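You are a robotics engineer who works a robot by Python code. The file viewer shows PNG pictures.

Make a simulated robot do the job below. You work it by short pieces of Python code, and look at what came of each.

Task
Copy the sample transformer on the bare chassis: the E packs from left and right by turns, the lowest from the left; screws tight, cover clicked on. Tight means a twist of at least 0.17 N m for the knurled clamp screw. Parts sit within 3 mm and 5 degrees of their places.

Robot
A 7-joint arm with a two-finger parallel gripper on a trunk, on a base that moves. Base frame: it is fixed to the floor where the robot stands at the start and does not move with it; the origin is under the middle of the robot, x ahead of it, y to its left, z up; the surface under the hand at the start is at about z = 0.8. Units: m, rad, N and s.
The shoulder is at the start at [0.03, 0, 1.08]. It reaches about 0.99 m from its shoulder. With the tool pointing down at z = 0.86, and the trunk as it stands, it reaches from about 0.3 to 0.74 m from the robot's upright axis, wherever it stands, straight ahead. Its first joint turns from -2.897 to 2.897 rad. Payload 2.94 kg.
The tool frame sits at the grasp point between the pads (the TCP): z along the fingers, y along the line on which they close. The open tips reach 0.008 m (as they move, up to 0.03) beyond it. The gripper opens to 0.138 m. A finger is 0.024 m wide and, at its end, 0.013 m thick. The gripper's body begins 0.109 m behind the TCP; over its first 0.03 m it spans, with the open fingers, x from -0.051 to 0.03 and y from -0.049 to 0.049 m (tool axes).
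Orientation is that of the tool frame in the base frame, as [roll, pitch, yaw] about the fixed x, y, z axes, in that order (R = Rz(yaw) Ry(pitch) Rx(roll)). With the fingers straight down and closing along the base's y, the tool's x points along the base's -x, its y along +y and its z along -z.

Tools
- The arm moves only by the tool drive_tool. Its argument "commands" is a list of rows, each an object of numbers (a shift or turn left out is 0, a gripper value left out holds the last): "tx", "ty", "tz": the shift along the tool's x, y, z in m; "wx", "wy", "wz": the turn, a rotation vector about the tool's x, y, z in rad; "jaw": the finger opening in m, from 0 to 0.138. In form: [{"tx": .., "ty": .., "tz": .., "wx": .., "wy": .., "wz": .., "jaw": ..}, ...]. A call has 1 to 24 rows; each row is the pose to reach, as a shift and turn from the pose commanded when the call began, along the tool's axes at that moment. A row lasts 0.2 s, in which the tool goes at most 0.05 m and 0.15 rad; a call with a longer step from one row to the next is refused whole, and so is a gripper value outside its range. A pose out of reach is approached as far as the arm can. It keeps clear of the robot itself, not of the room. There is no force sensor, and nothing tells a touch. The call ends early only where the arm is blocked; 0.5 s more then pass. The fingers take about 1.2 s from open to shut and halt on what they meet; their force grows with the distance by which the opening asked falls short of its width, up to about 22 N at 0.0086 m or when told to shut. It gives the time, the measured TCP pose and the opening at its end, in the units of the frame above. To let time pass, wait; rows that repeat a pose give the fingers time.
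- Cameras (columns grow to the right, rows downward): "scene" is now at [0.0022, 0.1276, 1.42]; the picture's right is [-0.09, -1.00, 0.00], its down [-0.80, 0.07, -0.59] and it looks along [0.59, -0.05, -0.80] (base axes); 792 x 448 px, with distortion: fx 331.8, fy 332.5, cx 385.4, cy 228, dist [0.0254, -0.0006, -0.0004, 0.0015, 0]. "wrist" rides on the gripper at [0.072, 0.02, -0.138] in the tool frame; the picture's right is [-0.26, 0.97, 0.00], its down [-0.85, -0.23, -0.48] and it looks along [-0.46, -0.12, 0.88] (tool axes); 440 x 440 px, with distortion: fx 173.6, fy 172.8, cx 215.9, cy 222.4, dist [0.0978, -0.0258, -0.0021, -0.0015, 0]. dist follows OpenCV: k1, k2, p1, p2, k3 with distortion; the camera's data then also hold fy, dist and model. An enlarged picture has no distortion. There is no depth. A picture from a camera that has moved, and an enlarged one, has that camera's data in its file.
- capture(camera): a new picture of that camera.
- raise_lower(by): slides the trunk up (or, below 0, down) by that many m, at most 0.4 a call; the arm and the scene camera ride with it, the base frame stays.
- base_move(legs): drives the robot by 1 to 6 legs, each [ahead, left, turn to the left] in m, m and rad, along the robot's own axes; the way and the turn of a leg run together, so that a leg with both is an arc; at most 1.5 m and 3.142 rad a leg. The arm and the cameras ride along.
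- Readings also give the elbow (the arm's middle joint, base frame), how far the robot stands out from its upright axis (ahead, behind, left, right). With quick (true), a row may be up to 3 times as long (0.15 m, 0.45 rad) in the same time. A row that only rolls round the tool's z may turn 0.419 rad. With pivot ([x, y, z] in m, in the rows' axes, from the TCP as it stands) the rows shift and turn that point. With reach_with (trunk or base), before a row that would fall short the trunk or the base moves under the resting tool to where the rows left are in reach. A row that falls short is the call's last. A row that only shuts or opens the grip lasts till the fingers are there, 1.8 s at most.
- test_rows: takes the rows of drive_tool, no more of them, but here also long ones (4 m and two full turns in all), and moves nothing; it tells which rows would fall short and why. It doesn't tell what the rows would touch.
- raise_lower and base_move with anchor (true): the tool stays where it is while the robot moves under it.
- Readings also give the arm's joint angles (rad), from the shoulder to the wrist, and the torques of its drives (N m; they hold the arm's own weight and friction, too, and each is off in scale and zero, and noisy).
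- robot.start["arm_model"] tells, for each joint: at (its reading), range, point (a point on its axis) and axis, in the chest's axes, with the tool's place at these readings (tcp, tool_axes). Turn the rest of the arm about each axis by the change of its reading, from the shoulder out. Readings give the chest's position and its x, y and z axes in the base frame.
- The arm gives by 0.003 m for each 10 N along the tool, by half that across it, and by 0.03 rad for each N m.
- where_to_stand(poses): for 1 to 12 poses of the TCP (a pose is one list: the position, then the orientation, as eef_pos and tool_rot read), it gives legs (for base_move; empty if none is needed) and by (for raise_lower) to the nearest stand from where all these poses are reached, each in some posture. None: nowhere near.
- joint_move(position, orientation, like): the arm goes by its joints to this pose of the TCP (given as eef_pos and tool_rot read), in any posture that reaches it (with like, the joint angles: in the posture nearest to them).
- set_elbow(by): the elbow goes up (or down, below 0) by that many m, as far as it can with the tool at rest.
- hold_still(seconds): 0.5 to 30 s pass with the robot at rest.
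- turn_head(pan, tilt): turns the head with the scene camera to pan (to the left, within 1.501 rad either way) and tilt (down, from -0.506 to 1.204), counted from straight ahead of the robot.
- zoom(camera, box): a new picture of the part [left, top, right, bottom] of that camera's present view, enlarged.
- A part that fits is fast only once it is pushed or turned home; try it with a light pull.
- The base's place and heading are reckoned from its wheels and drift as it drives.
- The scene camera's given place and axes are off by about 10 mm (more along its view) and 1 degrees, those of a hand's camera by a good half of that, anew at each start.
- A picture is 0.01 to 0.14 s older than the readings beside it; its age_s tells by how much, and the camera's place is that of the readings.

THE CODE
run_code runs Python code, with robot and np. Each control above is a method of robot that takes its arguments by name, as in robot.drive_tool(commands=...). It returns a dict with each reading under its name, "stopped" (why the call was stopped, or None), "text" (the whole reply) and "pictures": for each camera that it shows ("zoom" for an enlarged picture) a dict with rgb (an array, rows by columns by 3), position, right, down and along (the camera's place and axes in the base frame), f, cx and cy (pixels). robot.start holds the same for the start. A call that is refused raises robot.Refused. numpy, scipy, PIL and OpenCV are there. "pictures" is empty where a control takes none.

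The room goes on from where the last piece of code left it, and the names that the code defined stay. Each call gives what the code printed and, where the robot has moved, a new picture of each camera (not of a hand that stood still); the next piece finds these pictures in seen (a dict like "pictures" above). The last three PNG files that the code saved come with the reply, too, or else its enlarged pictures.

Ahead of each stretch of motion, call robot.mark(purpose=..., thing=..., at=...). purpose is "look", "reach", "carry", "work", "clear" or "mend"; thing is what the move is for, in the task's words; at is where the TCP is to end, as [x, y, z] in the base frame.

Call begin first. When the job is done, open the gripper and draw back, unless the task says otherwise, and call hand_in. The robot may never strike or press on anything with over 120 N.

Request:
begin()

```text
The code runs in /workdir/runs/start0.
time: 0.0
eef_pos: [0.4426, -0.0108, 1.1716]
tool_rot: [-3.14, 0.0, -3.141]
gripper_width: 0.1382
joint angles: [-0.325, 0.08, -0.379, 1.574, 0.03, 1.494, -0.056]
joint torques: [-0.49, -10.32, -0.31, -9.0, 0.08, 0.06, 0.05]
elbow: [0.0907, 0.0083, 1.4359]
trunk travel left (down, up): [-0.3, 0.154]
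robot x, y, heading: [0.0016, 0.0021, 0.001]
stands out: [0.493, 0.283, 0.283, 0.283]
chest position: [-0.0008, 0.0008, 1.0801]
chest axes: [[1.0, 0.0, 0.0], [0.0, 1.0, 0.0], [0.0, 0.0, 1.0]]
head pan, tilt: [-0.089, 0.935]
at 0 s; pictures: scene, wrist
```

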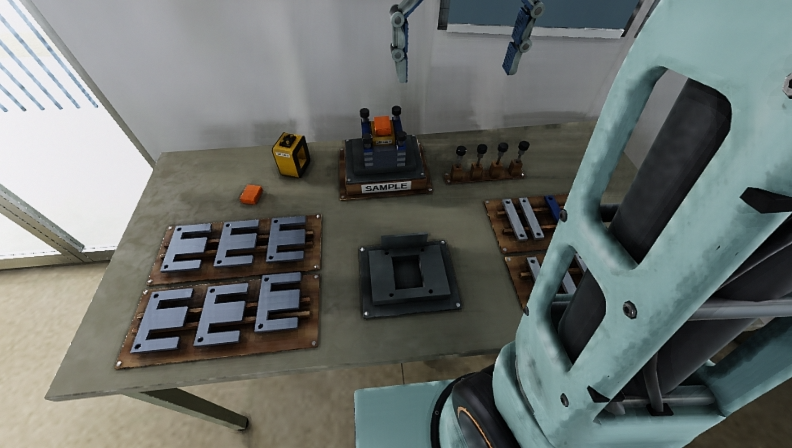

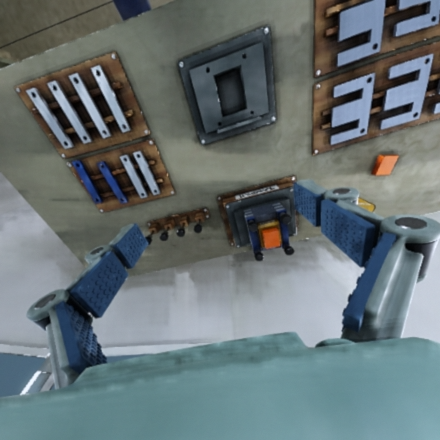

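```python
import json
from PIL import Image
print({k:(v if k not in('pictures',) else None) for k,v in robot.start.items()})
for c,p in robot.start['pictures'].items():
    print(c,{k:v for k,v in p.items() if k!='rgb'})
z1=robot.zoom(camera='scene',box=[325,90,445,210])
z2=robot.zoom(camera='scene',box=[345,215,475,335])
z3=robot.zoom(camera='scene',box=[225,115,335,215])
print(z1['text'])
print({k:v for k,v in z1['pictures']['zoom'].items() if k!='rgb'}, z1['pictures']['zoom']['rgb'].shape)
```

```text
{'stopped': None, 'text': 'time: 0.0\neef_pos: [0.4426, -0.0108, 1.1716]\ntool_rot: [-3.14, 0.0, -3.141]\ngripper_width: 0.1382\njoint angles: [-0.325, 0.08, -0.379, 1.574, 0.03, 1.494, -0.056]\njoint torques: [-0.49, -10.32, -0.31, -9.0, 0.08, 0.06, 0.05]\nelbow: [0.0907, 0.0083, 1.4359]\ntrunk travel left (down, up): [-0.3, 0.154]\nrobot x, y, heading: [0.0016, 0.0021, 0.001]\nstands out: [0.493, 0.283, 0.283, 0.283]\nchest position: [-0.0008, 0.0008, 1.0801]\nchest axes: [[1.0, 0.0, 0.0], [0.0, 1.0, 0.0], [0.0, 0.0, 1.0]]\nhead pan, tilt: [-0.089, 0.935]', 'time': 0.0, 'eef_pos': [0.4426, -0.0108, 1.1716], 'tool_rot': [-3.14, 0.0, -3.141], 'gripper_width': 0.1382, 'joint angles': [-0.325, 0.08, -0.379, 1.574, 0.03, 1.494, -0.056], 'joint torques': [-0.49, -10.32, -0.31, -9.0, 0.08, 0.06, 0.05], 'elbow': [0.0907, 0.0083, 1.4359], 'trunk travel left (down, up)': [-0.3, 0.154], 'robot x, y, heading': [0.0016, 0.0021, 0.001], 'stands out': [0.493, 0.283, 0.283, 0.283], 'chest position': [-0.0008, 0.0008, 1.0801], 'chest axes': [[1.0, 0.0, 0.0], [0.0, 1.0, 0.0], [0.0, 0.0, 1.0]], 'head pan, tilt': [-0.089, 0.935], 'pictures': None, 'arm_model': {'at': [-0.32446, 0.07994, -0.37839, 1.57341, 0.02967, 1.49383, -0.05515], 'range': [[-2.86234, 2.86234], [-1.46608, 2.05949], [-2.56563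, 2.56563], [0.03491, 2.56563], [-2.86234, 2.86234], [-2.00713, 2.00713], [-3.00197, 3.00197]], 'point': [[0.03, 0.0, -0.14], [0.03, 0.0, 0.0], [0.0382, 0.0027, 0.1077], [0.0913, 0.0073, 0.3563], [0.2055, 0.002, 0.3818], [0.4424, -0.0111, 0.3635], [0.4424, -0.0111, 0.2935]], 'axis': [[0.0, 0.0, -1.0], [-0.3187, 0.9478, 0.0], [0.0757, 0.0254, 0.9968], [0.0528, 0.9982, -0.0295], [0.9955, -0.0549, -0.0768], [0.0551, 0.9985, 0.0001], [0.0002, 0.0001, -1.0]], 'slides': [False, False, False, False, False, False, False], 'tcp': [0.4425, -0.0111, 0.0915], 'tool_axes': [[-1.0, 0.0, -0.0002], [0.0, 1.0, 0.0001], [0.0002, 0.0001, -1.0]]}}
scene {'position': array([0.0022, 0.1276, 1.42  ]), 'right': array([-0.0891, -0.996 ,  0.    ]), 'down': array([-0.8016,  0.0717, -0.5935]), 'along': array([ 0.5912, -0.0529, -0.8048]), 'f': 331.8, 'cx': 385.4, 'cy': 228.0, 'fy': 332.5, 'dist': array([ 0.0254, -0.0006, -0.0004,  0.0015,  0.    ]), 'model': 'radial', 'age_s': 0.035}
wrist {'position': array([0.3706, 0.0093, 1.3108]), 'right': array([ 0.2609,  0.9654, -0.0015]), 'down': array([ 0.8494, -0.2287,  0.4755]), 'along': array([ 0.4587, -0.1254, -0.8797]), 'f': 173.6, 'cx': 215.9, 'cy': 222.4, 'fy': 172.8, 'dist': array([ 0.0978, -0.0258, -0.0021, -0.0015,  0.    ]), 'model': 'radial', 'age_s': 0.026}
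3.75 times; it has an f, cx and cy of its own
{'position': array([0.0022, 0.1276, 1.42  ]), 'right': array([-0.0891, -0.996 ,  0.    ]), 'down': array([-0.8016,  0.0717, -0.5935]), 'along': array([ 0.5912, -0.0529, -0.8048]), 'f': 1245.4, 'cx': 397.6, 'cy': 514.3, 'age_s': 0.035} (447, 792, 3)
at 0 s; pictures: 002_zoom.png, 003_zoom.png, 004_zoom.png
```

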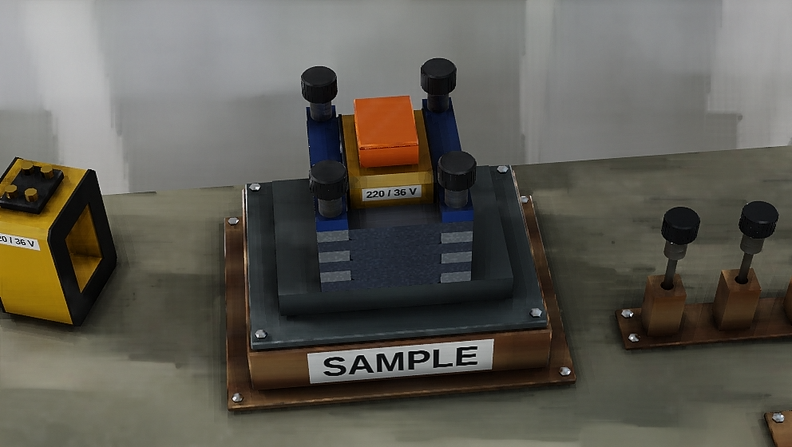

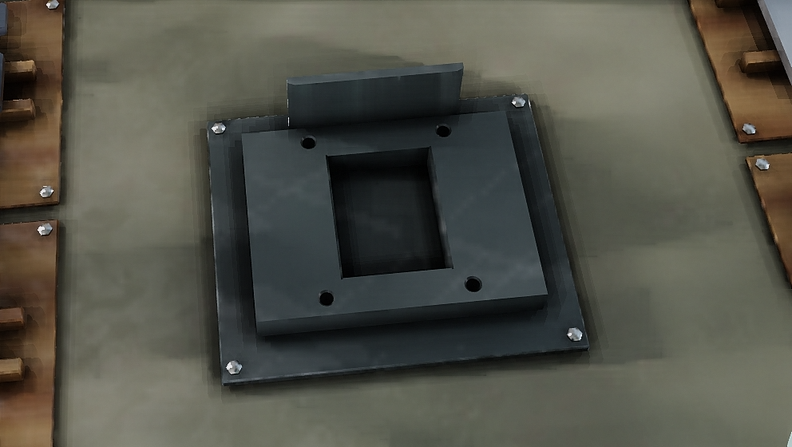

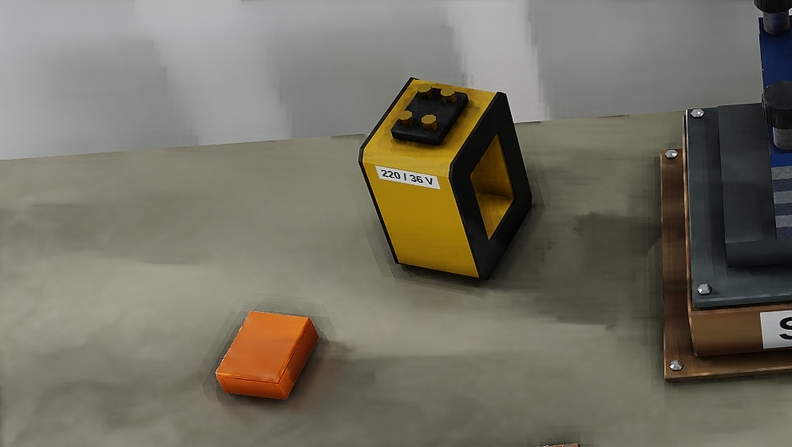

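```python
z1=robot.zoom(camera='scene',box=[350,100,420,175])
z2=robot.zoom(camera='scene',box=[110,205,330,375])
z3=robot.zoom(camera='scene',box=[435,130,590,320])
```

```text
at 0 s; pictures: 005_zoom.png, 006_zoom.png, 007_zoom.png
```

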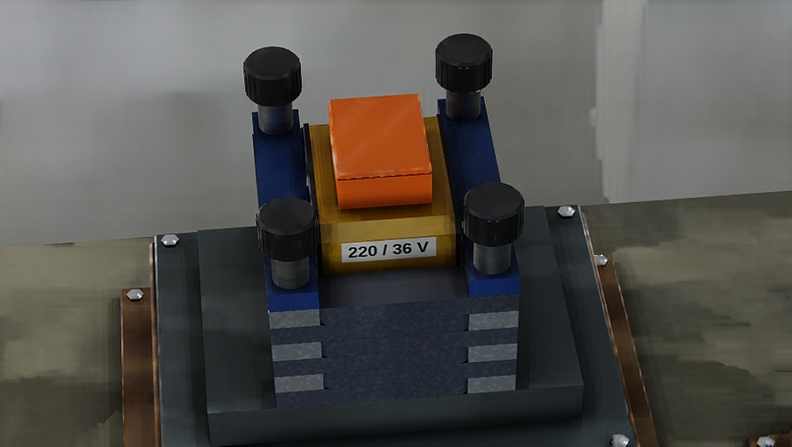

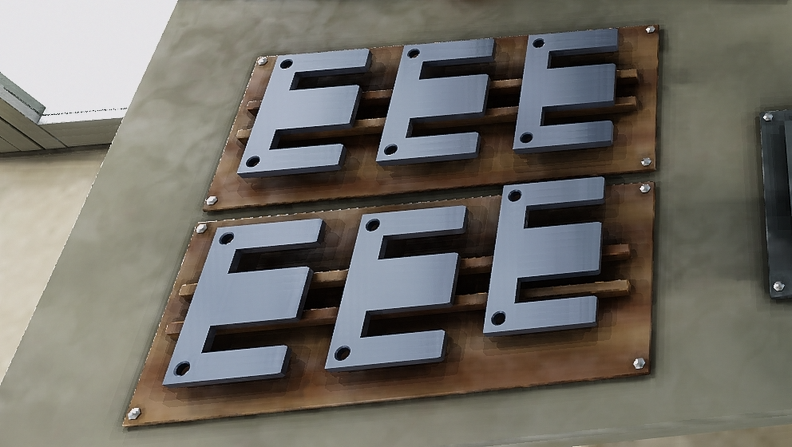

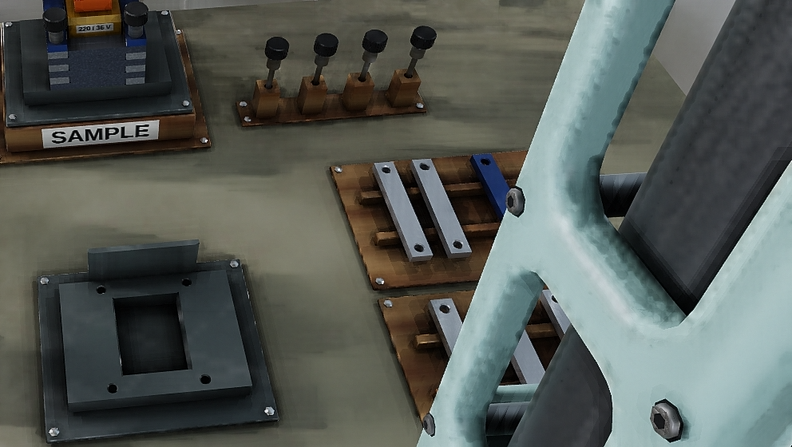

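```python
z1=robot.zoom(camera='wrist',box=[10,45,180,215])
z2=robot.zoom(camera='wrist',box=[215,170,310,265])
z3=robot.zoom(camera='wrist',box=[170,20,295,145])
for z in (z1,z2,z3):print({k:v for k,v in z['pictures']['zoom'].items() if k!='rgb'}, z['pictures']['zoom']['rgb'].shape)
```

```text
{'position': array([0.3706, 0.0093, 1.3108]), 'right': array([ 0.2609,  0.9654, -0.0015]), 'down': array([ 0.8494, -0.2287,  0.4755]), 'along': array([ 0.4587, -0.1254, -0.8797]), 'f': 479.9, 'cx': 528.0, 'cy': 457.7, 'age_s': 0.026} (440, 440, 3)
{'position': array([0.3706, 0.0093, 1.3108]), 'right': array([ 0.2609,  0.9654, -0.0015]), 'down': array([ 0.8494, -0.2287,  0.4755]), 'along': array([ 0.4587, -0.1254, -0.8797]), 'f': 807.1, 'cx': 8.3, 'cy': 241.9, 'age_s': 0.026} (440, 440, 3)
{'position': array([0.3706, 0.0093, 1.3108]), 'right': array([ 0.2609,  0.9654, -0.0015]), 'down': array([ 0.8494, -0.2287,  0.4755]), 'along': array([ 0.4587, -0.1254, -0.8797]), 'f': 629.8, 'cx': 162.0, 'cy': 695.7, 'age_s': 0.026} (440, 440, 3)
at 0 s; pictures: 008_zoom.png, 009_zoom.png, 010_zoom.png
```

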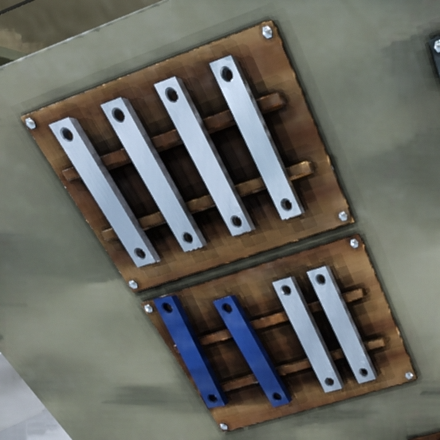

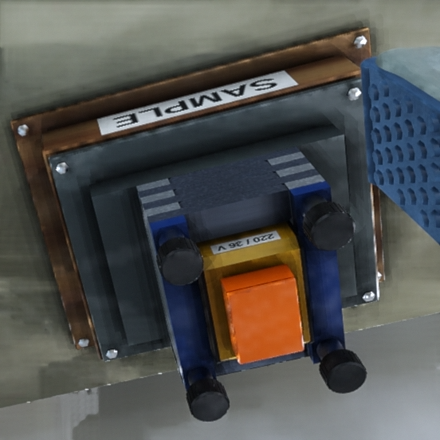

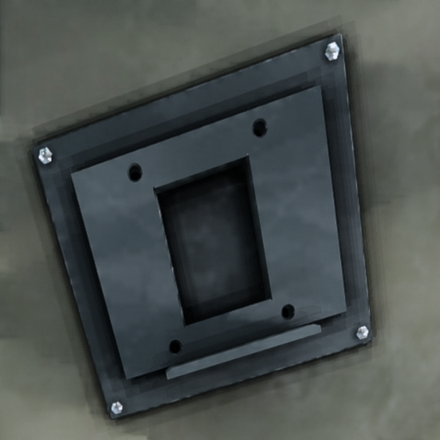

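```python
import cv2, pickle, os
from scipy.spatial.transform import Rotation as Rot
from scipy.optimize import least_squares
np.set_printoptions(precision=4,suppress=True,linewidth=150)
PICS={}
STATE={'last':robot.start}
def Rtool(r): return Rot.from_euler('xyz',r['tool_rot']).as_matrix()
def keep(name,p,cam):
    q=dict(p); q['cam']=cam
    r=STATE['last']
    q['tcp']=np.array(r['eef_pos']); q['R']=Rtool(r); q['jaw']=r['gripper_width']
    PICS[name]=q
    return q
def Z(name,cam,box,save=True):
    z=robot.zoom(camera=cam,box=[int(b) for b in box])
    q=keep(name,z['pictures']['zoom'],cam)
    return q
def camR(p): return np.stack([p['right'],p['down'],p['along']],1)
def normpt(p,uv):
    uv=np.array(uv,float).reshape(-1,2)
    fy=p.get('fy',p['f'])
    if 'dist' in p and p['dist'] is not None:
        K=np.array([[p['f'],0,p['cx']],[0,fy,p['cy']],[0,0,1]])
        return cv2.undistortPoints(uv.reshape(-1,1,2),K,np.array(p['dist'])).reshape(-1,2)
    return (uv-[p['cx'],p['cy']])/[p['f'],fy]
def ray(p,uv):
    n=normpt(p,uv)[0]
    d=camR(p)@np.array([n[0],n[1],1]); return np.array(p['position']),d/np.linalg.norm(d)
def onz(p,uv,z):
    o,d=ray(p,uv); return o+d*(z-o[2])/d[2]
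def tri(obs):
    A=np.zeros((3,3));b=np.zeros(3)
    rs=[ray(PICS[n],uv) for n,uv in obs]
    for o,d in rs:
        M=np.eye(3)-np.outer(d,d);A+=M;b+=M@o
    X=np.linalg.solve(A,b)
    return X,[round(float(np.linalg.norm(np.cross(X-o,d))),4) for o,d in rs]
keep('s0',robot.start['pictures']['scene'],'scene');keep('w0',robot.start['pictures']['wrist'],'wrist')
Z('s_ch','scene',[345,215,475,335]);Z('w_ch','wrist',[170,20,295,145])
Z('s_sam','scene',[350,100,420,175]);Z('w_sam','wrist',[215,170,310,265])
Z('s_samw','scene',[325,90,445,210]);Z('s_coil','scene',[225,115,335,215]);Z('s_E','scene',[110,205,330,375]);Z('s_I','scene',[435,130,590,320]);Z('w_I','wrist',[10,45,180,215])
for n,a,b in [('hole FL',(308,143),(288,312)),('hole FR',(443,131),(175,347)),('hole NL',(326,298),(260,128)),('hole NR',(473,284),(135,172)),
 ('bolt FL',(218,128),(362,332)),('bolt FR',(518,102),(117,408)),('bolt NL',(234,367),(332,51)),('bolt NR',(575,335),(44,156)),
 ('pocket FL',(326,156),(272,299)),('pocket FR',(431,147),(185,325)),('pocket NL',(341,278),(249,155)),('pocket NR',(453,268),(153,188)),
 ('deck NL',(256,322),(321,85)),('deck NR',(547,293),(71,172)),('fence L',(287,81),(322,333)),('fence R',(463,69),(167,379))]:
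    print(n,*tri([('s_ch',a),('w_ch',b)]))
for n,a,b in [('scr NL',(287,215),(332,228)),('scr NR',(494,202),(181,263)),('scr FL',(272,62),(345,375)),('scr FR',(464,50),(208,404)),
  ('cover NL',(333,178),(290,264)),('cover NR',(431,173),(224,278)),('cover FL',(329,100),(304,349)),('cover FR',(418,94),(240,364))]:
    print(n,*tri([('s_sam',a),('w_sam',b)]))
```

```text
hole FL [0.3678 0.0933 0.8339] [0.0004, 0.0004]
hole FR [0.3679 0.0177 0.8355] [0.0004, 0.0004]
hole NL [0.2736 0.0928 0.8351] [0.0005, 0.0005]
hole NR [0.2741 0.0173 0.8364] [0.0008, 0.0008]
bolt FL [0.3923 0.1428 0.818 ] [0.0002, 0.0002]
bolt FR [ 0.3937 -0.0316  0.8197] [0.0007, 0.0007]
bolt NL [0.2479 0.1419 0.8185] [0.0005, 0.0005]
bolt NR [ 0.249  -0.0334  0.8194] [0.0006, 0.0006]
pocket FL [0.358  0.0844 0.8348] [0.0006, 0.0006]
pocket FR [0.3574 0.0266 0.837 ] [0.0009, 0.0009]
pocket NL [0.2839 0.0841 0.8355] [0.0006, 0.0006]
pocket NR [0.284  0.0258 0.8359] [0.0006, 0.0006]
deck NL [0.2641 0.1294 0.8345] [0.0007, 0.0007]
deck NR [ 0.2647 -0.019   0.8385] [0.0007, 0.0007]
fence L [0.3838 0.1038 0.8729] [0.001, 0.001]
fence R [0.3836 0.0077 0.8719] [0.0006, 0.0006]
scr NL [0.5878 0.1149 0.9599] [0.0006, 0.0006]
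scr NR [0.5873 0.0401 0.9609] [0.0005, 0.0005]
scr FL [0.6822 0.1153 0.9585] [0.0008, 0.0008]
scr FR [0.6818 0.0403 0.9596] [0.0009, 0.0009]
cover NL [0.604  0.095  0.9607] [0.0031, 0.0031]
cover NR [0.6004 0.0604 0.9642] [0.0019, 0.0019]
cover FL [0.6601 0.0953 0.9562] [0.0001, 0.0001]
cover FR [0.6616 0.0609 0.9557] [0.0001, 0.0001]
at 0 s; pictures: 017_zoom.png, 018_zoom.png, 019_zoom.png
```

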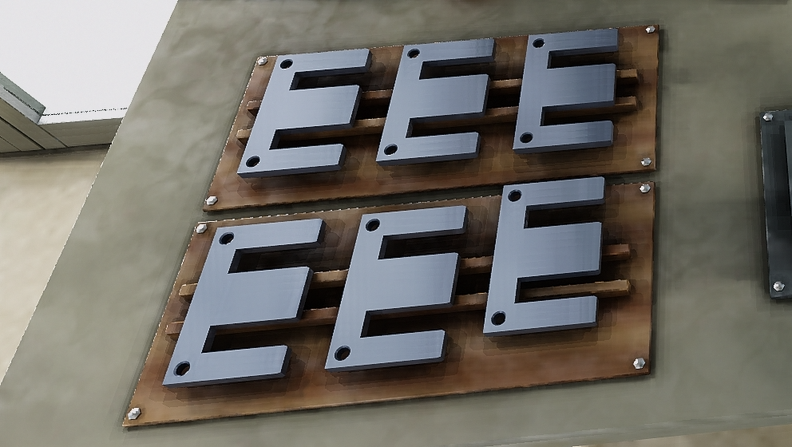

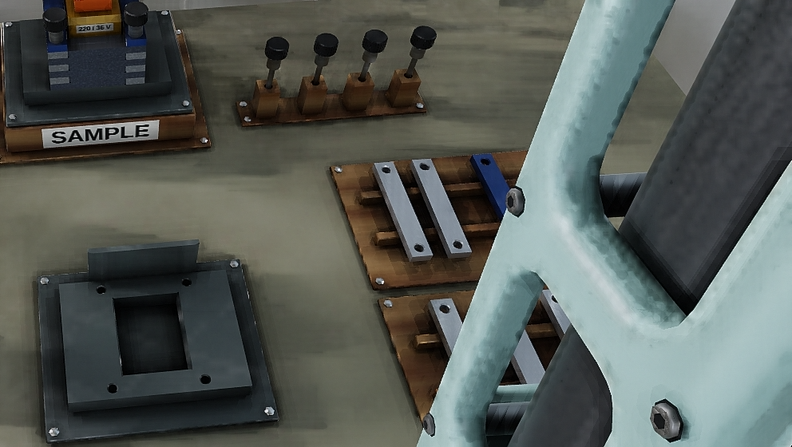

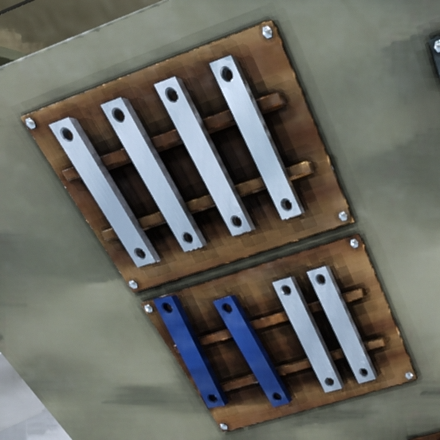

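```python
def onplane(p,uv,n,c):
    o,d=ray(p,uv); n=np.array(n,float); return o+d*(c-o@n)/(d@n)
p=PICS['s_sam']
for uv in [(268,291),(269,312),(270,328),(272,345),(273,361),(274,377),(275,393),(276,408),(519,278),(519,294),(515,389),(319,309),(467,298)]:
    print(uv,onplane(p,uv,[1,0,0],0.578))
p=PICS['s_ch']
for uv in [(289,129),(460,113),(242,134),(505,111)]: print('fence base/deck',onz(p,uv,0.835))
p=PICS['s_E']
EH=[[(286,63),(252,161)],[(413,53),(391,149)],[(538,43),(526,137)],[(226,238),(182,368)],[(372,225),(343,353)],[(514,195),(499,318)]]
for z in (0.83,):
  for a,b in EH:
    A,B=onz(p,a,z),onz(p,b,z); print(z,A,B,np.linalg.norm(A-B),np.degrees(np.arctan2((A-B)[1],(A-B)[0])))
p=PICS['w_I']
IH=[[(227,73),(286,205)],[(172,94),(236,221)],[(119,115),(188,238)],[(67,133),(140,254)],[(322,279),(364,373)],[(286,289),(330,382)],[(227,309),(278,397)],[(168,308),(213,398)]]
for b,a in IH:
    A,B=onz(p,a,0.83),onz(p,b,0.83); print(A,B,np.linalg.norm(A-B),np.degrees(np.arctan2((A-B)[1],(A-B)[0])))
Z('s_coil2','scene',[255,125,330,185]);Z('s_cov','scene',[220,170,285,220]);Z('s_scr','scene',[435,130,540,190])
```

```text
(268, 291) [0.578  0.1241 0.9345]
(269, 312) [0.578  0.1242 0.9246]
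(270, 328) [0.578  0.1242 0.9169]
(272, 345) [0.578  0.1239 0.9085]
(273, 361) [0.578  0.1239 0.9005]
(274, 377) [0.578  0.124  0.8924]
(275, 393) [0.578  0.124  0.8842]
(276, 408) [0.578  0.124  0.8763]
(519, 278) [0.578  0.0313 0.9336]
(519, 294) [0.578  0.0309 0.926 ]
(515, 389) [0.578  0.0302 0.8785]
(319, 309) [0.578  0.1056 0.9246]
(467, 298) [0.578  0.0504 0.9256]
fence base/deck [0.377  0.1027 0.835 ]
fence base/deck [0.3791 0.0058 0.835 ]
fence base/deck [0.3761 0.1291 0.835 ]
fence base/deck [ 0.3782 -0.0198  0.835 ]
0.83 [0.4734 0.5394 0.83  ] [0.3795 0.5396 0.83  ] 0.09391988943519143 -0.13821685770400438
0.83 [0.4746 0.436  0.83  ] [0.3809 0.4352 0.83  ] 0.09374288949100758 0.4687883582468571
0.83 [0.476  0.3325 0.83  ] [0.3826 0.332  0.83  ] 0.09342713457725933 0.3295921249271754
0.83 [0.3151 0.5393 0.83  ] [0.2214 0.5388 0.83  ] 0.09370064901303438 0.2798161799104036
0.83 [0.3162 0.4359 0.83  ] [0.2221 0.4348 0.83  ] 0.09414803808466786 0.664826307999901
0.83 [0.3319 0.3351 0.83  ] [0.2371 0.3338 0.83  ] 0.09477685448519421 0.795888592476026
[ 0.3195 -0.2001  0.83  ] [ 0.2234 -0.1997  0.83  ] 0.09609597560896263 -0.24868439438711526
[ 0.3192 -0.2498  0.83  ] [ 0.2237 -0.25    0.83  ] 0.09552337383250419 0.11976812467461814
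[ 0.3202 -0.2997  0.83  ] [ 0.2245 -0.3005  0.83  ] 0.09571280517071701 0.4709928159704529
[ 0.3204 -0.3507  0.83  ] [ 0.2237 -0.3505  0.83  ] 0.09670614608063435 -0.09610185164525778
[ 0.4802 -0.1978  0.83  ] [ 0.3844 -0.1977  0.83  ] 0.09579346912904972 -0.1028324160118492
[ 0.48   -0.2364  0.83  ] [ 0.3837 -0.2351  0.83  ] 0.0962794664494315 -0.7748202690556159
[ 0.4809 -0.2976  0.83  ] [ 0.3855 -0.3     0.83  ] 0.09535690121152504 1.4376098234738508
[ 0.4638 -0.3653  0.83  ] [ 0.3697 -0.3551  0.83  ] 0.09466519530837779 -6.168365939261714
at 0 s; pictures: 020_zoom.png, 021_zoom.png, 022_zoom.png
```

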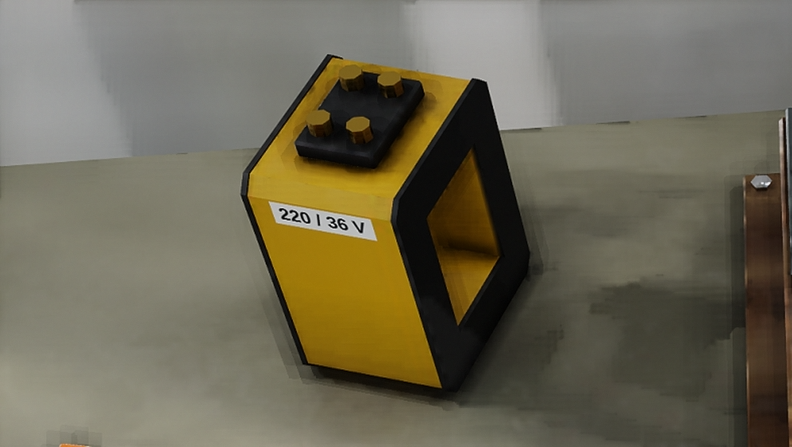

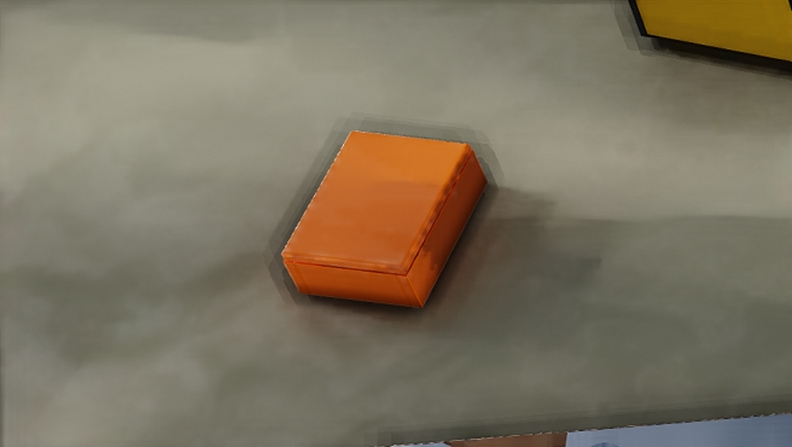

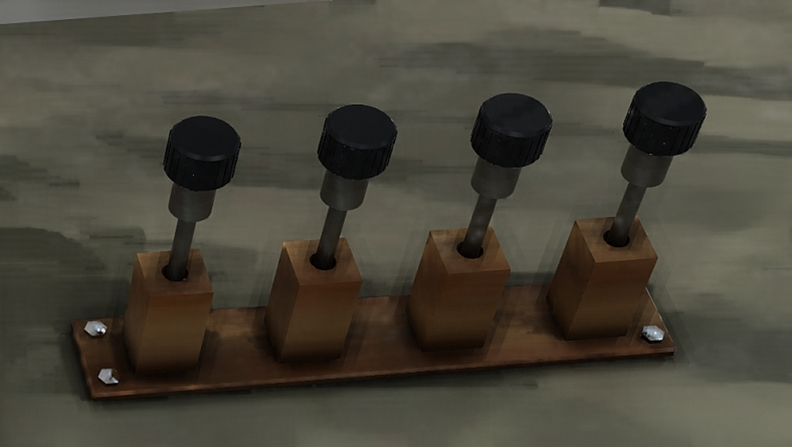

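```python
zt=0.806
p=PICS['s_coil2']
print('coil bottom',[onz(p,uv,zt) for uv in [(312,375),(452,397),(529,275)]])
for h in (0.885,0.89,0.895):
  print('coil top',h,[onz(p,uv,h) for uv in [(245,174),(394,200),(485,80),(329,55)]])
p=PICS['s_cov']
print('cover bottom',[onz(p,uv,zt) for uv in [(298,293),(422,308),(487,182)]])
for h in (0.82,0.825):
  print('cover top',h,[onz(p,uv,h) for uv in [(282,256),(406,268),(469,144),(351,130)]])
Z('w_scr','wrist',[135,195,215,255])
Z('w_E','wrist',[305,0,440,185])
def Rd(yaw_deg=0,pitch=0):
    # tool down; yaw 0: closing along base y, tool x = -base x
    return Rot.from_euler('z',yaw_deg,degrees=True).as_matrix()@Rot.from_euler('y',pitch,degrees=True).as_matrix()@np.array([[-1,0,0],[0,1,0],[0,0,-1.]])
def pose(P,R): return list(map(float,P))+list(map(float,Rot.from_matrix(R).as_euler('xyz')))
poses=[pose([0.32,0.055,0.85],Rd(0)),pose([0.274,0.017,0.94],Rd(0)),pose([0.274,0.093,1.03],Rd(0)),pose([0.27,0.51,0.84],Rd(90)),pose([0.43,0.51,0.84],Rd(-90)),pose([0.27,-0.35,0.84],Rd(0)),pose([0.43,-0.36,0.84],Rd(0)),pose([0.6,0.33,0.88],Rd(-15)),pose([0.6,-0.3,0.9],Rd(0)),pose([0.51,0.42,0.83],Rd(-15)),pose([0.27,-0.2,0.84],Rd(0)),pose([0.32,0.0,0.85],Rd(-90))]
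print(robot.where_to_stand(poses=poses)['text'])
```

```text
coil bottom [array([0.6459, 0.3415, 0.806 ]), array([0.6308, 0.2923, 0.806 ]), array([0.6902, 0.2686, 0.806 ])]
coil top 0.885 [array([0.658 , 0.3445, 0.885 ]), array([0.641 , 0.2953, 0.885 ]), array([0.6992, 0.2694, 0.885 ]), array([0.7173, 0.3229, 0.885 ])]
coil top 0.89 [array([0.6519, 0.3425, 0.89  ]), array([0.635 , 0.2937, 0.89  ]), array([0.6927, 0.2681, 0.89  ]), array([0.7106, 0.3211, 0.89  ])]
coil top 0.895 [array([0.6458, 0.3404, 0.895 ]), array([0.629 , 0.2922, 0.895 ]), array([0.6862, 0.2668, 0.895 ]), array([0.7039, 0.3193, 0.895 ])]
cover bottom [array([0.5599, 0.4282, 0.806 ]), array([0.5515, 0.394 , 0.806 ]), array([0.5968, 0.3824, 0.806 ])]
cover top 0.82 [array([0.5609, 0.4278, 0.82  ]), array([0.5536, 0.3941, 0.82  ]), array([0.5981, 0.3834, 0.82  ]), array([0.6064, 0.4166, 0.82  ])]
cover top 0.825 [array([0.5562, 0.4253, 0.825 ]), array([0.549 , 0.3919, 0.825 ]), array([0.5932, 0.3813, 0.825 ]), array([0.6014, 0.4142, 0.825 ])]
legs: []
by: 0.0
at 0 s; pictures: scene, wrist, 023_zoom.png, 024_zoom.png
```

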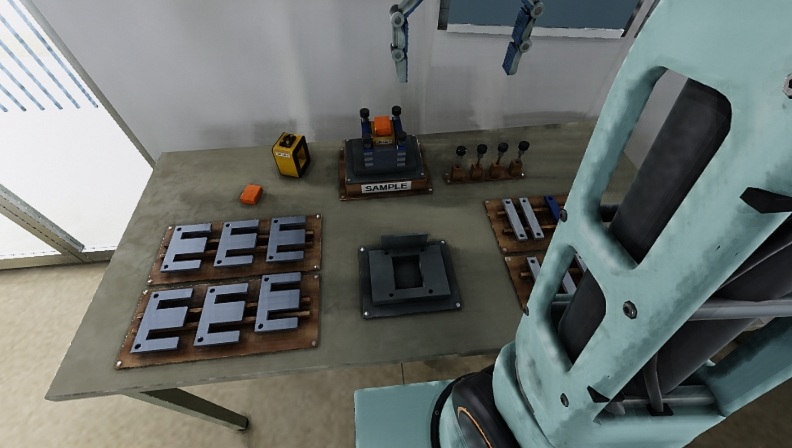

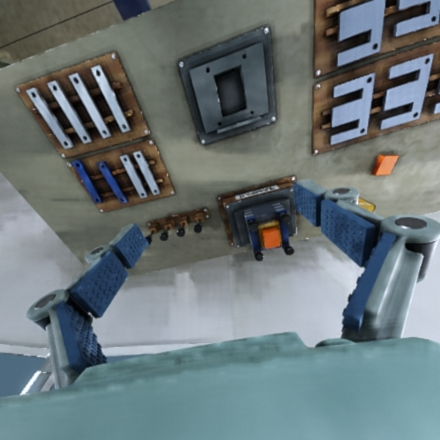

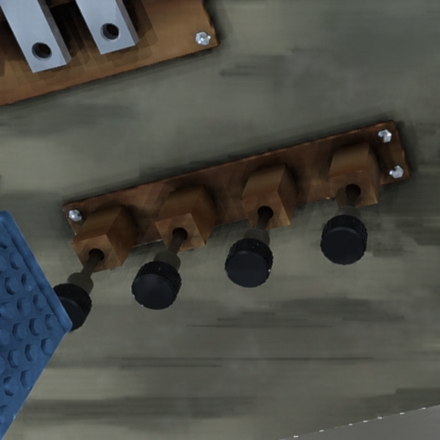

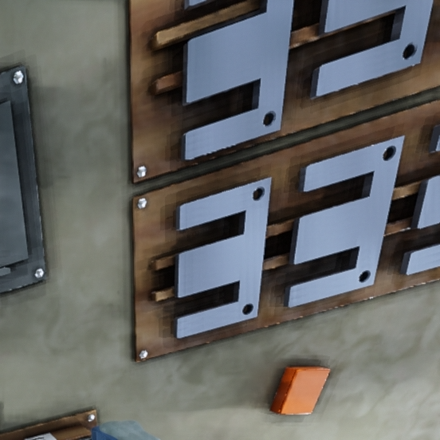

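```python
Z('s_fing','scene',[370,0,560,100]);Z('w_fL','wrist',[10,210,190,390]);Z('w_fR','wrist',[270,170,440,340])
```

```text
at 0 s; pictures: 027_zoom.png, 028_zoom.png, 029_zoom.png
```

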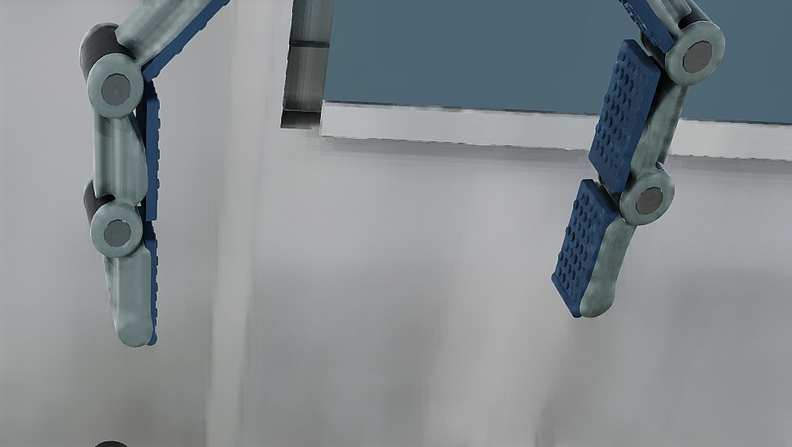

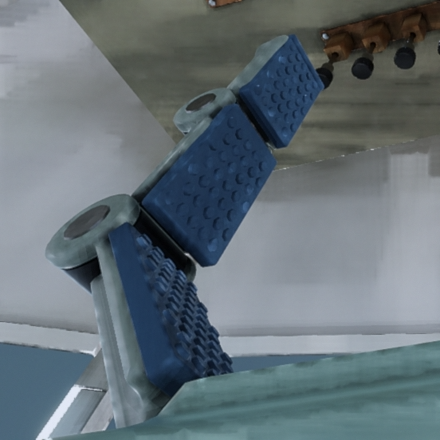

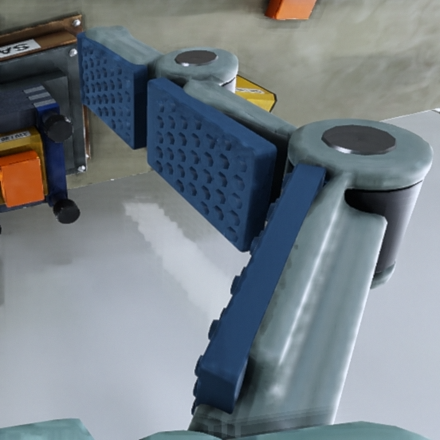

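```python
r=robot.start; T0=np.array(r['eef_pos']);R0=Rtool(r)
def totool(X): return R0.T@(X-T0)
p=PICS['s_fing']
for n,uv in [('L pad tip',(155,346)),('L tip out',(116,335)),('L j2',(116,233)),('L j2 out',(91,233)),('L j1',(115,89)),('L j1 out',(88,89)),('L pad top',(159,95)),('prox',(228,2)),('R tip',(577,318)),('R j2',(650,202)),('R j1',(697,56)),('R j1 out',(724,56))]:
    print(n,totool(onplane(p,uv,[1,0,0],T0[0]-0.012)))
for n,a,b in [('R j2',('s_fing',(650,202)),('w_fL',(201,102))),('R j1',('s_fing',(697,56)),('w_fL',(86,222))),('L j2',('s_fing',(116,233)),('w_fR',(196,58))),('L j1',('s_fing',(115,89)),('w_fR',(360,139))),
  ('R tip near',('s_fing',(577,318)),('w_fL',(293,35))),('R tip far',('s_fing',(552,281)),('w_fL',(323,85))),('L tip near',('s_fing',(155,346)),('w_fR',(80,33)))]:
    X,e=tri([a,b]);print(n,totool(X),e)
for n,pic,uv,y in [('R tip near','w_fL',(293,35),-0.069),('R tip far','w_fL',(323,85),-0.069),('R d top near','w_fL',(240,92),-0.069),('R d top far','w_fL',(284,148),-0.069),('L tip near','w_fR',(80,33),0.069),('L tip far','w_fR',(82,108),0.069),('L top near','w_fR',(133,67),0.069),('L top far','w_fR',(133,148),0.069)]:
    print(n,totool(onplane(PICS[pic],uv,R0[:,1],R0[:,1]@T0+y)))
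for n,a,b in [('s1',(202,137),(344,242)),('s2',(357,126),(248,265)),('s3',(512,114),(156,288))]:
    print(n,*tri([('s_scr',a),('w_scr',b)]))
for n,a,b in [('h1',(175,272),(352,192)),('h2',(323,261),(265,213)),('h3',(470,249),(179,235)),('h4',(617,238),(96,256)),('bolt',(96,328),(396,172)),('bolt',(108,376),(386,135)),('bolt',(653,333),(76,216))]:
    print(n,*tri([('s_scr',a),('w_scr',b)]))
for n,a,b in [('E3 far',(538,43),(247,309)),('E3 near',(526,137),(258,194)),('E2 far',(413,53),(365,276)),('E2 near',(391,149),(390,153)),('E6 far',(514,195),(269,119)),('E5 far',(372,225),(410,51)),('b',(651,29),(143,354)),('b',(646,162),(142,203)),('b',(645,188),(141,172))]:
    print(n,*tri([('s_E',a),('w_E',b)]))
```

```text
L pad tip [0.012  0.0705 0.0025]
L tip out [ 0.012   0.0835 -0.002 ]
L j2 [ 0.0119  0.0844 -0.0349]
L j2 out [ 0.0119  0.0921 -0.0352]
L j1 [ 0.0119  0.0858 -0.0753]
L j1 out [ 0.0119  0.0934 -0.0756]
L pad top [ 0.012   0.0732 -0.0733]
prox [ 0.012   0.0555 -0.0958]
R tip [ 0.012  -0.0704  0.0002]
R j2 [ 0.012  -0.0825 -0.0368]
R j1 [ 0.012  -0.0823 -0.0777]
R j1 out [ 0.0121 -0.0904 -0.0774]
R j2 [ 0.0204 -0.0779 -0.0407] [0.0003, 0.0003]
R j1 [ 0.021  -0.0774 -0.0806] [0.0008, 0.0008]
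L j2 [ 0.0182  0.084  -0.0367] [0.0015, 0.0015]
L j1 [ 0.0175  0.0857 -0.0761] [0.0015, 0.0015]
R tip near [ 0.0183 -0.0673 -0.0034] [0.0001, 0.0001]
R tip far [-0.0031 -0.0653 -0.0047] [0.0002, 0.0002]
L tip near [ 0.0177  0.0707 -0.0004] [0.0008, 0.0008]
R tip near [ 0.0171 -0.069  -0.0006]
R tip far [-0.0061 -0.069   0.0007]
R d top near [ 0.0186 -0.069  -0.0365]
R d top far [-0.0054 -0.069  -0.0342]
L tip near [ 0.0192  0.069  -0.0031]
L tip far [-0.0074  0.069  -0.0009]
L top near [ 0.0201  0.069  -0.0353]
L top far [-0.0028  0.069  -0.0351]
s1 [ 0.5847 -0.0987  0.9131] [0.0001, 0.0001]
s2 [ 0.5844 -0.147   0.914 ] [0.0003, 0.0003]
s3 [ 0.5849 -0.1953  0.9144] [0.0009, 0.0009]
h1 [ 0.5888 -0.1017  0.8529] [0.0003, 0.0003]
h2 [ 0.5881 -0.1505  0.8543] [0.0006, 0.0006]
h3 [ 0.5885 -0.1998  0.8551] [0.0006, 0.0006]
h4 [ 0.5891 -0.2494  0.8551] [0.001, 0.001]
bolt [ 0.5992 -0.0823  0.8191] [0.0005, 0.0005]
bolt [ 0.5754 -0.0811  0.8202] [0.0008, 0.0008]
bolt [ 0.5778 -0.2689  0.8207] [0.0014, 0.0014]
E3 far [0.4757 0.3325 0.8306] [0.0003, 0.0003]
E3 near [0.3815 0.3316 0.832 ] [0.0003, 0.0003]
E2 far [0.4745 0.4363 0.8313] [0.001, 0.001]
E2 near [0.3804 0.4353 0.8321] [0.0011, 0.0011]
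E6 far [0.3307 0.3345 0.8324] [0.0002, 0.0002]
E5 far [0.3161 0.436  0.8312] [0.0008, 0.0008]
b [0.4958 0.2411 0.8145] [0.0006, 0.0006]
b [0.3611 0.2409 0.8147] [0.0007, 0.0007]
b [0.3377 0.2406 0.8147] [0.0003, 0.0003]
at 0 s; pictures: none, as the robot has not moved
```

```python
import time
CAM={'wrist':dict(W=440,H=440,f=173.6,fy=172.8,cx=215.9,cy=222.4,dist=np.array([0.0978,-0.0258,-0.0021,-0.0015,0])),
     'scene':dict(W=792,H=448,f=331.8,fy=332.5,cx=385.4,cy=228.,dist=np.array([0.0254,-0.0006,-0.0004,0.0015,0]))}
def mosaic(name,cam,box,scale=4.0):
    c=CAM[cam]; l,t,r,b=box
    l=max(0,l);t=max(0,t);r=min(c['W'],r);b=min(c['H'],b)
    tw,th=int(c['W']/scale),int(c['H']/scale)
    nx=max(1,int(np.ceil((r-l-tw)/(tw*0.9)))+1);ny=max(1,int(np.ceil((b-t-th)/(th*0.9)))+1)
    xs=np.linspace(l,r-tw,nx) if nx>1 else [np.clip((l+r-tw)/2,0,c['W']-tw)]
    ys=np.linspace(t,b-th,ny) if ny>1 else [np.clip((t+b-th)/2,0,c['H']-th)]
    tiles=[]
    for y in ys:
        for x in xs:
            tiles.append(robot.zoom(camera=cam,box=[int(x),int(y),int(x)+tw,int(y)+th])['pictures']['zoom'])
    F=c['f']*scale
    ext=np.array([[(0-p['cx'])/p['f'],(0-p['cy'])/p['f'],(p['rgb'].shape[1]-1-p['cx'])/p['f'],(p['rgb'].shape[0]-1-p['cy'])/p['f']] for p in tiles])
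    x0,y0=ext[:,0].min(),ext[:,1].min();x1,y1=ext[:,2].max(),ext[:,3].max()
    W,H=int((x1-x0)*F)+1,int((y1-y0)*F)+1; cx,cy=-x0*F,-y0*F
    acc=np.zeros((H,W,3),np.float32);wt=np.zeros((H,W),np.float32)
    for p in tiles:
        s=F/p['f'];M=np.array([[s,0,cx-s*p['cx']],[0,s,cy-s*p['cy']]])
        h,w=p['rgb'].shape[:2]
        m=np.minimum.outer(np.minimum(np.arange(h),np.arange(h)[::-1]),np.minimum(np.arange(w),np.arange(w)[::-1])).astype(np.float32)
        m=np.clip(m-1,0,20)
        mm=cv2.warpAffine(m,M,(W,H));acc+=cv2.warpAffine(p['rgb'].astype(np.float32),M,(W,H),flags=cv2.INTER_CUBIC,borderMode=cv2.BORDER_REPLICATE)*mm[...,None];wt+=mm
    img=np.clip(acc/np.maximum(wt,1e-6)[...,None],0,255).astype(np.uint8)
    q={k:tiles[0][k] for k in('position','right','down','along')};q.update(rgb=img,f=F,cx=cx,cy=cy)
    return keep(name,q,cam)
def show(img,fn='v.png',maxw=1400,gamma=1.0):
    if isinstance(img,str): img=PICS[img]['rgb']
    if gamma!=1: img=(255*(img/255.)**gamma).astype(np.uint8)
    s=min(1,maxw/max(img.shape[:2]))
    if s<1: img=cv2.resize(img,None,fx=s,fy=s,interpolation=cv2.INTER_AREA)
    Image.fromarray(img).save(fn); return s
t=time.time()
q=mosaic('W0','wrist',[0,0,440,340],5);print(q['rgb'].shape,time.time()-t)
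q=mosaic('S0','scene',[110,0,600,380],5);print(q['rgb'].shape,time.time()-t)
print(show('W0','a.png'),show('S0','b.png'))
```

```text
(1617, 2064, 3) 24.566121578216553
(1883, 2427, 3) 46.952903032302856
0.6782945736434108 0.57684384013185
at 0 s; pictures: a.png, b.png
```

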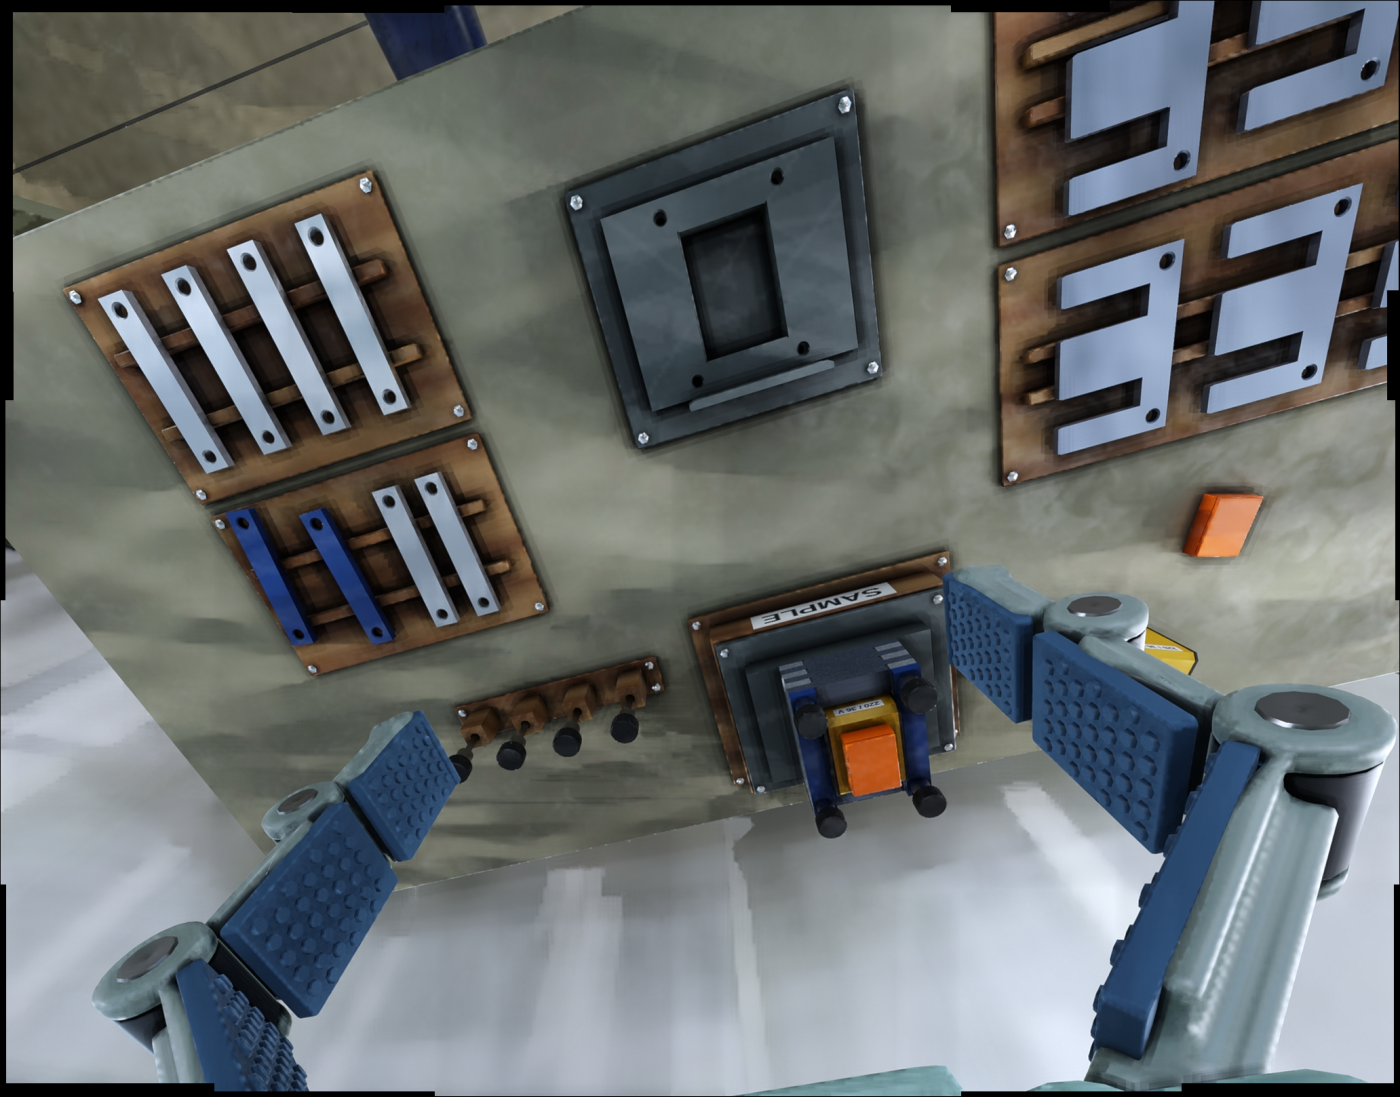

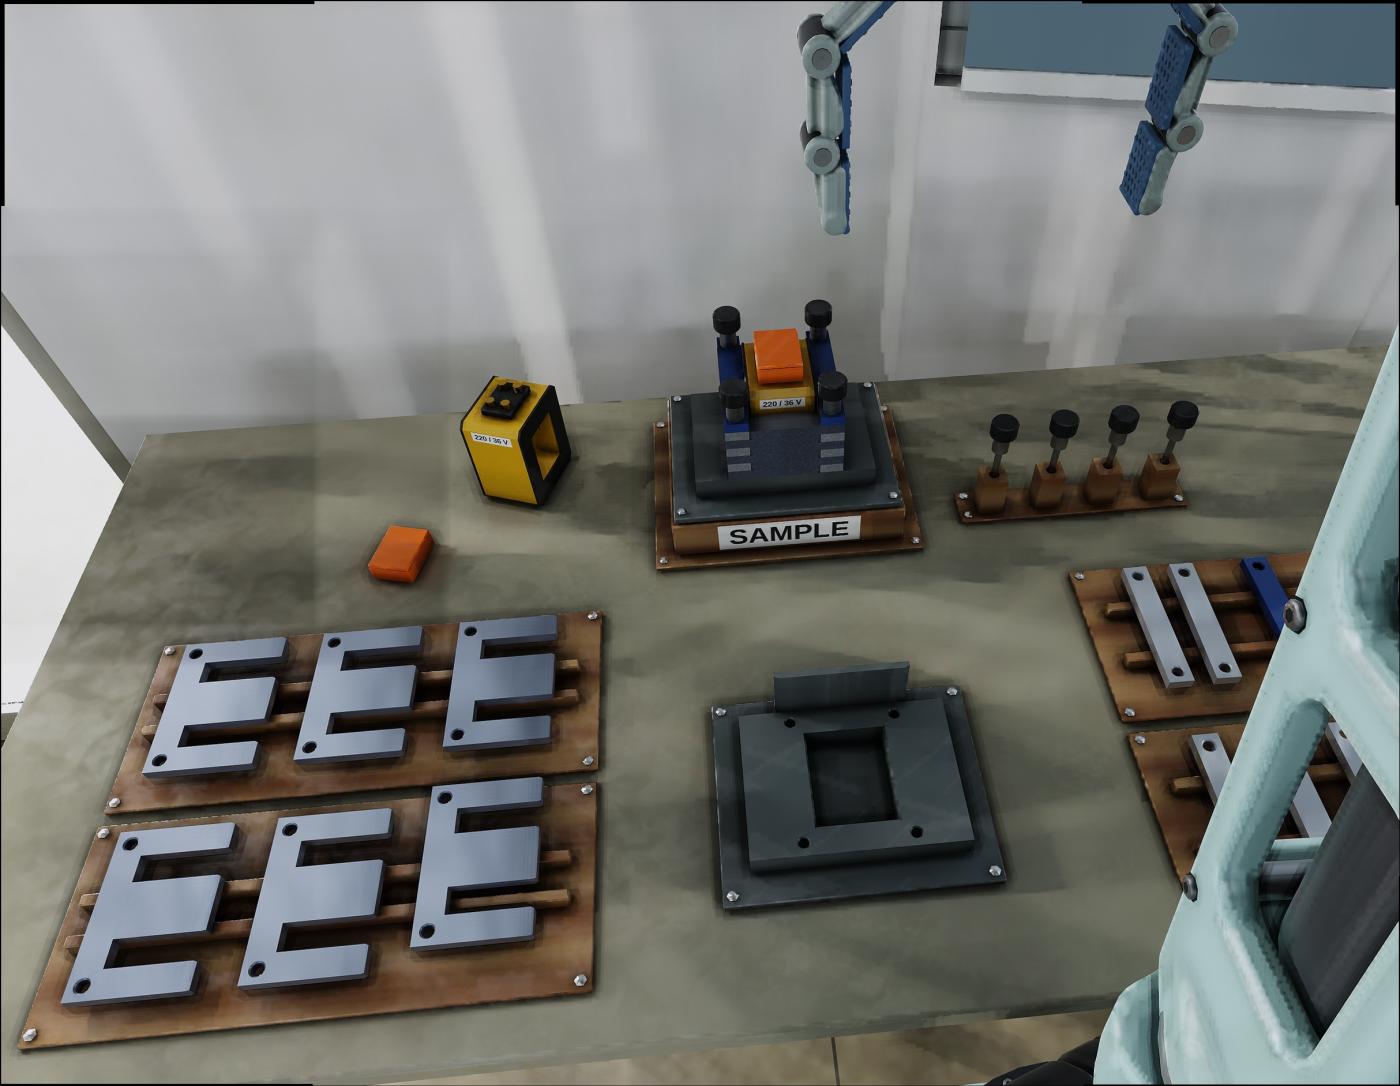

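```python
RD=np.diag([-1.,1,-1])
def Rof(yaw,tilt=(0,0)):
    return Rot.from_rotvec([np.radians(tilt[0]),np.radians(tilt[1]),0]).as_matrix()@Rot.from_euler('z',yaw,degrees=True).as_matrix()@RD
def yawtilt(R,near=0):
    z=-R[:,2]; ax=np.cross([0,0,1],z); s=np.linalg.norm(ax); rv=ax/s*np.arcsin(min(1,s)) if s>1e-9 else np.zeros(3)
    M=Rot.from_rotvec(rv).as_matrix().T@R@RD; y=np.degrees(np.arctan2(M[1,0],M[0,0])); y+=360*round((near-y)/360)
    return y,np.degrees(rv[:2])
# state vector: x,y,z,yaw,tiltx,tilty,jaw
CMD=np.array([0.4426,-0.0108,1.1716,0,0,0,0.138])
def meas(r=None):
    r=r or STATE['last']; y,t=yawtilt(Rtool(r),CMD[3]); return np.array([*r['eef_pos'],y,*t,r['gripper_width']])
def W(base=None,**k):
    v=np.array(CMD if base is None else base,float)
    for n,i in dict(x=0,y=1,z=2,yaw=3,tx=4,ty=5,jaw=6).items():
        if n in k: v[i]=k[n]
        if 'd'+n in k: v[i]+=k['d'+n]
    if 'p' in k: v[:3]=k['p']
    return v
def plan(wps,speeds=None,blend=0.03,acc=0.02,wmax=0.143):
    pts=[CMD.copy()]+[np.array(w,float) for w in wps]
    if speeds is None: speeds=[0.047]*len(wps)
    if np.isscalar(speeds): speeds=[speeds]*len(wps)
    bl=[blend]*len(wps) if np.isscalar(blend) else list(blend)+[0]
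    dense=[];vv=[]
    def L(a,b): return max(np.linalg.norm((b-a)[:3]),1e-6)
    cur=pts[0]
    for i in range(1,len(pts)):
        a,b=pts[i-1],pts[i]
        if i<len(pts)-1 and bl[i-1]>0:
            c=pts[i+1]; f1=min(bl[i-1]/L(a,b),0.5);f2=min(bl[i-1]/L(b,c),0.5)
            s=b+(a-b)*f1;e=b+(c-b)*f2
            for t in np.linspace(0,1,100,endpoint=False): dense.append(cur+(s-cur)*t);vv.append(speeds[i-1])
            for t in np.linspace(0,1,60,endpoint=False): dense.append((1-t)**2*s+2*t*(1-t)*b+t*t*e);vv.append(speeds[i-1]*(1-t)+speeds[i]*t)
            cur=e
        else:
            for t in np.linspace(0,1,100,endpoint=False): dense.append(cur+(b-cur)*t);vv.append(speeds[i-1])
            cur=b
    dense.append(pts[-1]);dense=np.array(dense);vv=np.array(vv)
    d=np.diff(dense,axis=0);ds=np.linalg.norm(d[:,:3],axis=1);da=np.radians(np.linalg.norm(d[:,3:6],axis=1))
    de=np.maximum(ds,da*0.3);cs=np.cumsum(de)-de/2;tot=de.sum()
    ve=np.minimum(np.sqrt(2*acc*np.maximum(cs,1e-7)),np.sqrt(2*acc*np.maximum(tot-cs,1e-7)))
    dt=np.maximum.reduce([ds/vv,da/wmax,de/ve,np.abs(d[:,6])/0.025])+1e-9
    T=np.concatenate([[0],np.cumsum(dt)]);n=max(1,int(np.ceil(T[-1])))
    tt=np.linspace(0,T[-1],n+1)[1:]
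    return np.stack([np.interp(tt,T,dense[:,j]) for j in range(7)],1)
def torows(path,c=None):
    c=CMD if c is None else c
    R0=Rof(c[3],c[4:6]);rows=[]
    for v in path:
        t=R0.T@(v[:3]-c[:3]);w=Rot.from_matrix(R0.T@Rof(v[3],v[4:6])).as_rotvec()
        rows.append(dict(tx=float(t[0]),ty=float(t[1]),tz=float(t[2]),wx=float(w[0]),wy=float(w[1]),wz=float(w[2]),jaw=float(np.clip(v[6],0,0.138))))
    return rows
def report(r):
    m=meas(r);print('t',r['time'],'meas',m,'err mm/deg',np.round((m-CMD)*[1e3,1e3,1e3,1,1,1,1e3],2),'stopped',r['stopped']);print('  q',r['joint angles'],'tau',r['joint torques'],'chest',r['chest position'])
def run(path,verbose=True,**kw):
    global CMD
    path=np.array(path)
    k=int(np.ceil(len(path)/24))
    for ch in np.array_split(path,k):
        r=robot.drive_tool(commands=torows(ch),**kw);STATE['last']=r
        CMD=ch[-1].copy()
        if r['stopped']:
            report(r);print(r['text']);raise RuntimeError('stopped: '+str(r['stopped']))
    if verbose: report(r)
    return r
def go(*wps,speeds=None,blend=0.03,verbose=True,**kw): return run(plan(wps,speeds,blend),verbose,**kw)
def test(*wps,speeds=None,blend=0.03):
    p=plan(wps,speeds,blend);idx=np.unique(np.linspace(0,len(p)-1,min(24,len(p))).round().astype(int))
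    print(len(p),'rows:',robot.test_rows(commands=torows(p[idx]))['text'])
def grip(w):
    return run([W(jaw=w)])
def mark(purpose,thing,at): robot.mark(purpose=purpose,thing=thing,at=[float(a) for a in at[:3]])
hov=W(x=0.668,y=0.305,z=0.955,yaw=-21,jaw=0.085)
test(W(hov,z=1.02,x=0.655,y=0.29),hov)
test(hov,W(hov,z=0.885),W(hov,z=0.97),W(x=0.32,y=0.055,z=0.97),W(x=0.32,y=0.055,z=0.895))
```

```text
12 rows: would fall short: row 10, 11, 12 (row 10: the arm is stretched; short by 0.017 m and 0.0 rad; the last pose is in reach with the trunk moved by 0.05 m; with reach_with the robot looks for a place from which the rows are in reach)
25 rows: would fall short: row 11 (row 11: the arm is stretched; short by 0.008 m and 0.0 rad; another posture of the arm reaches the last pose; with reach_with the robot looks for a place from which the rows are in reach)
at 0 s; pictures: scene, wrist
```

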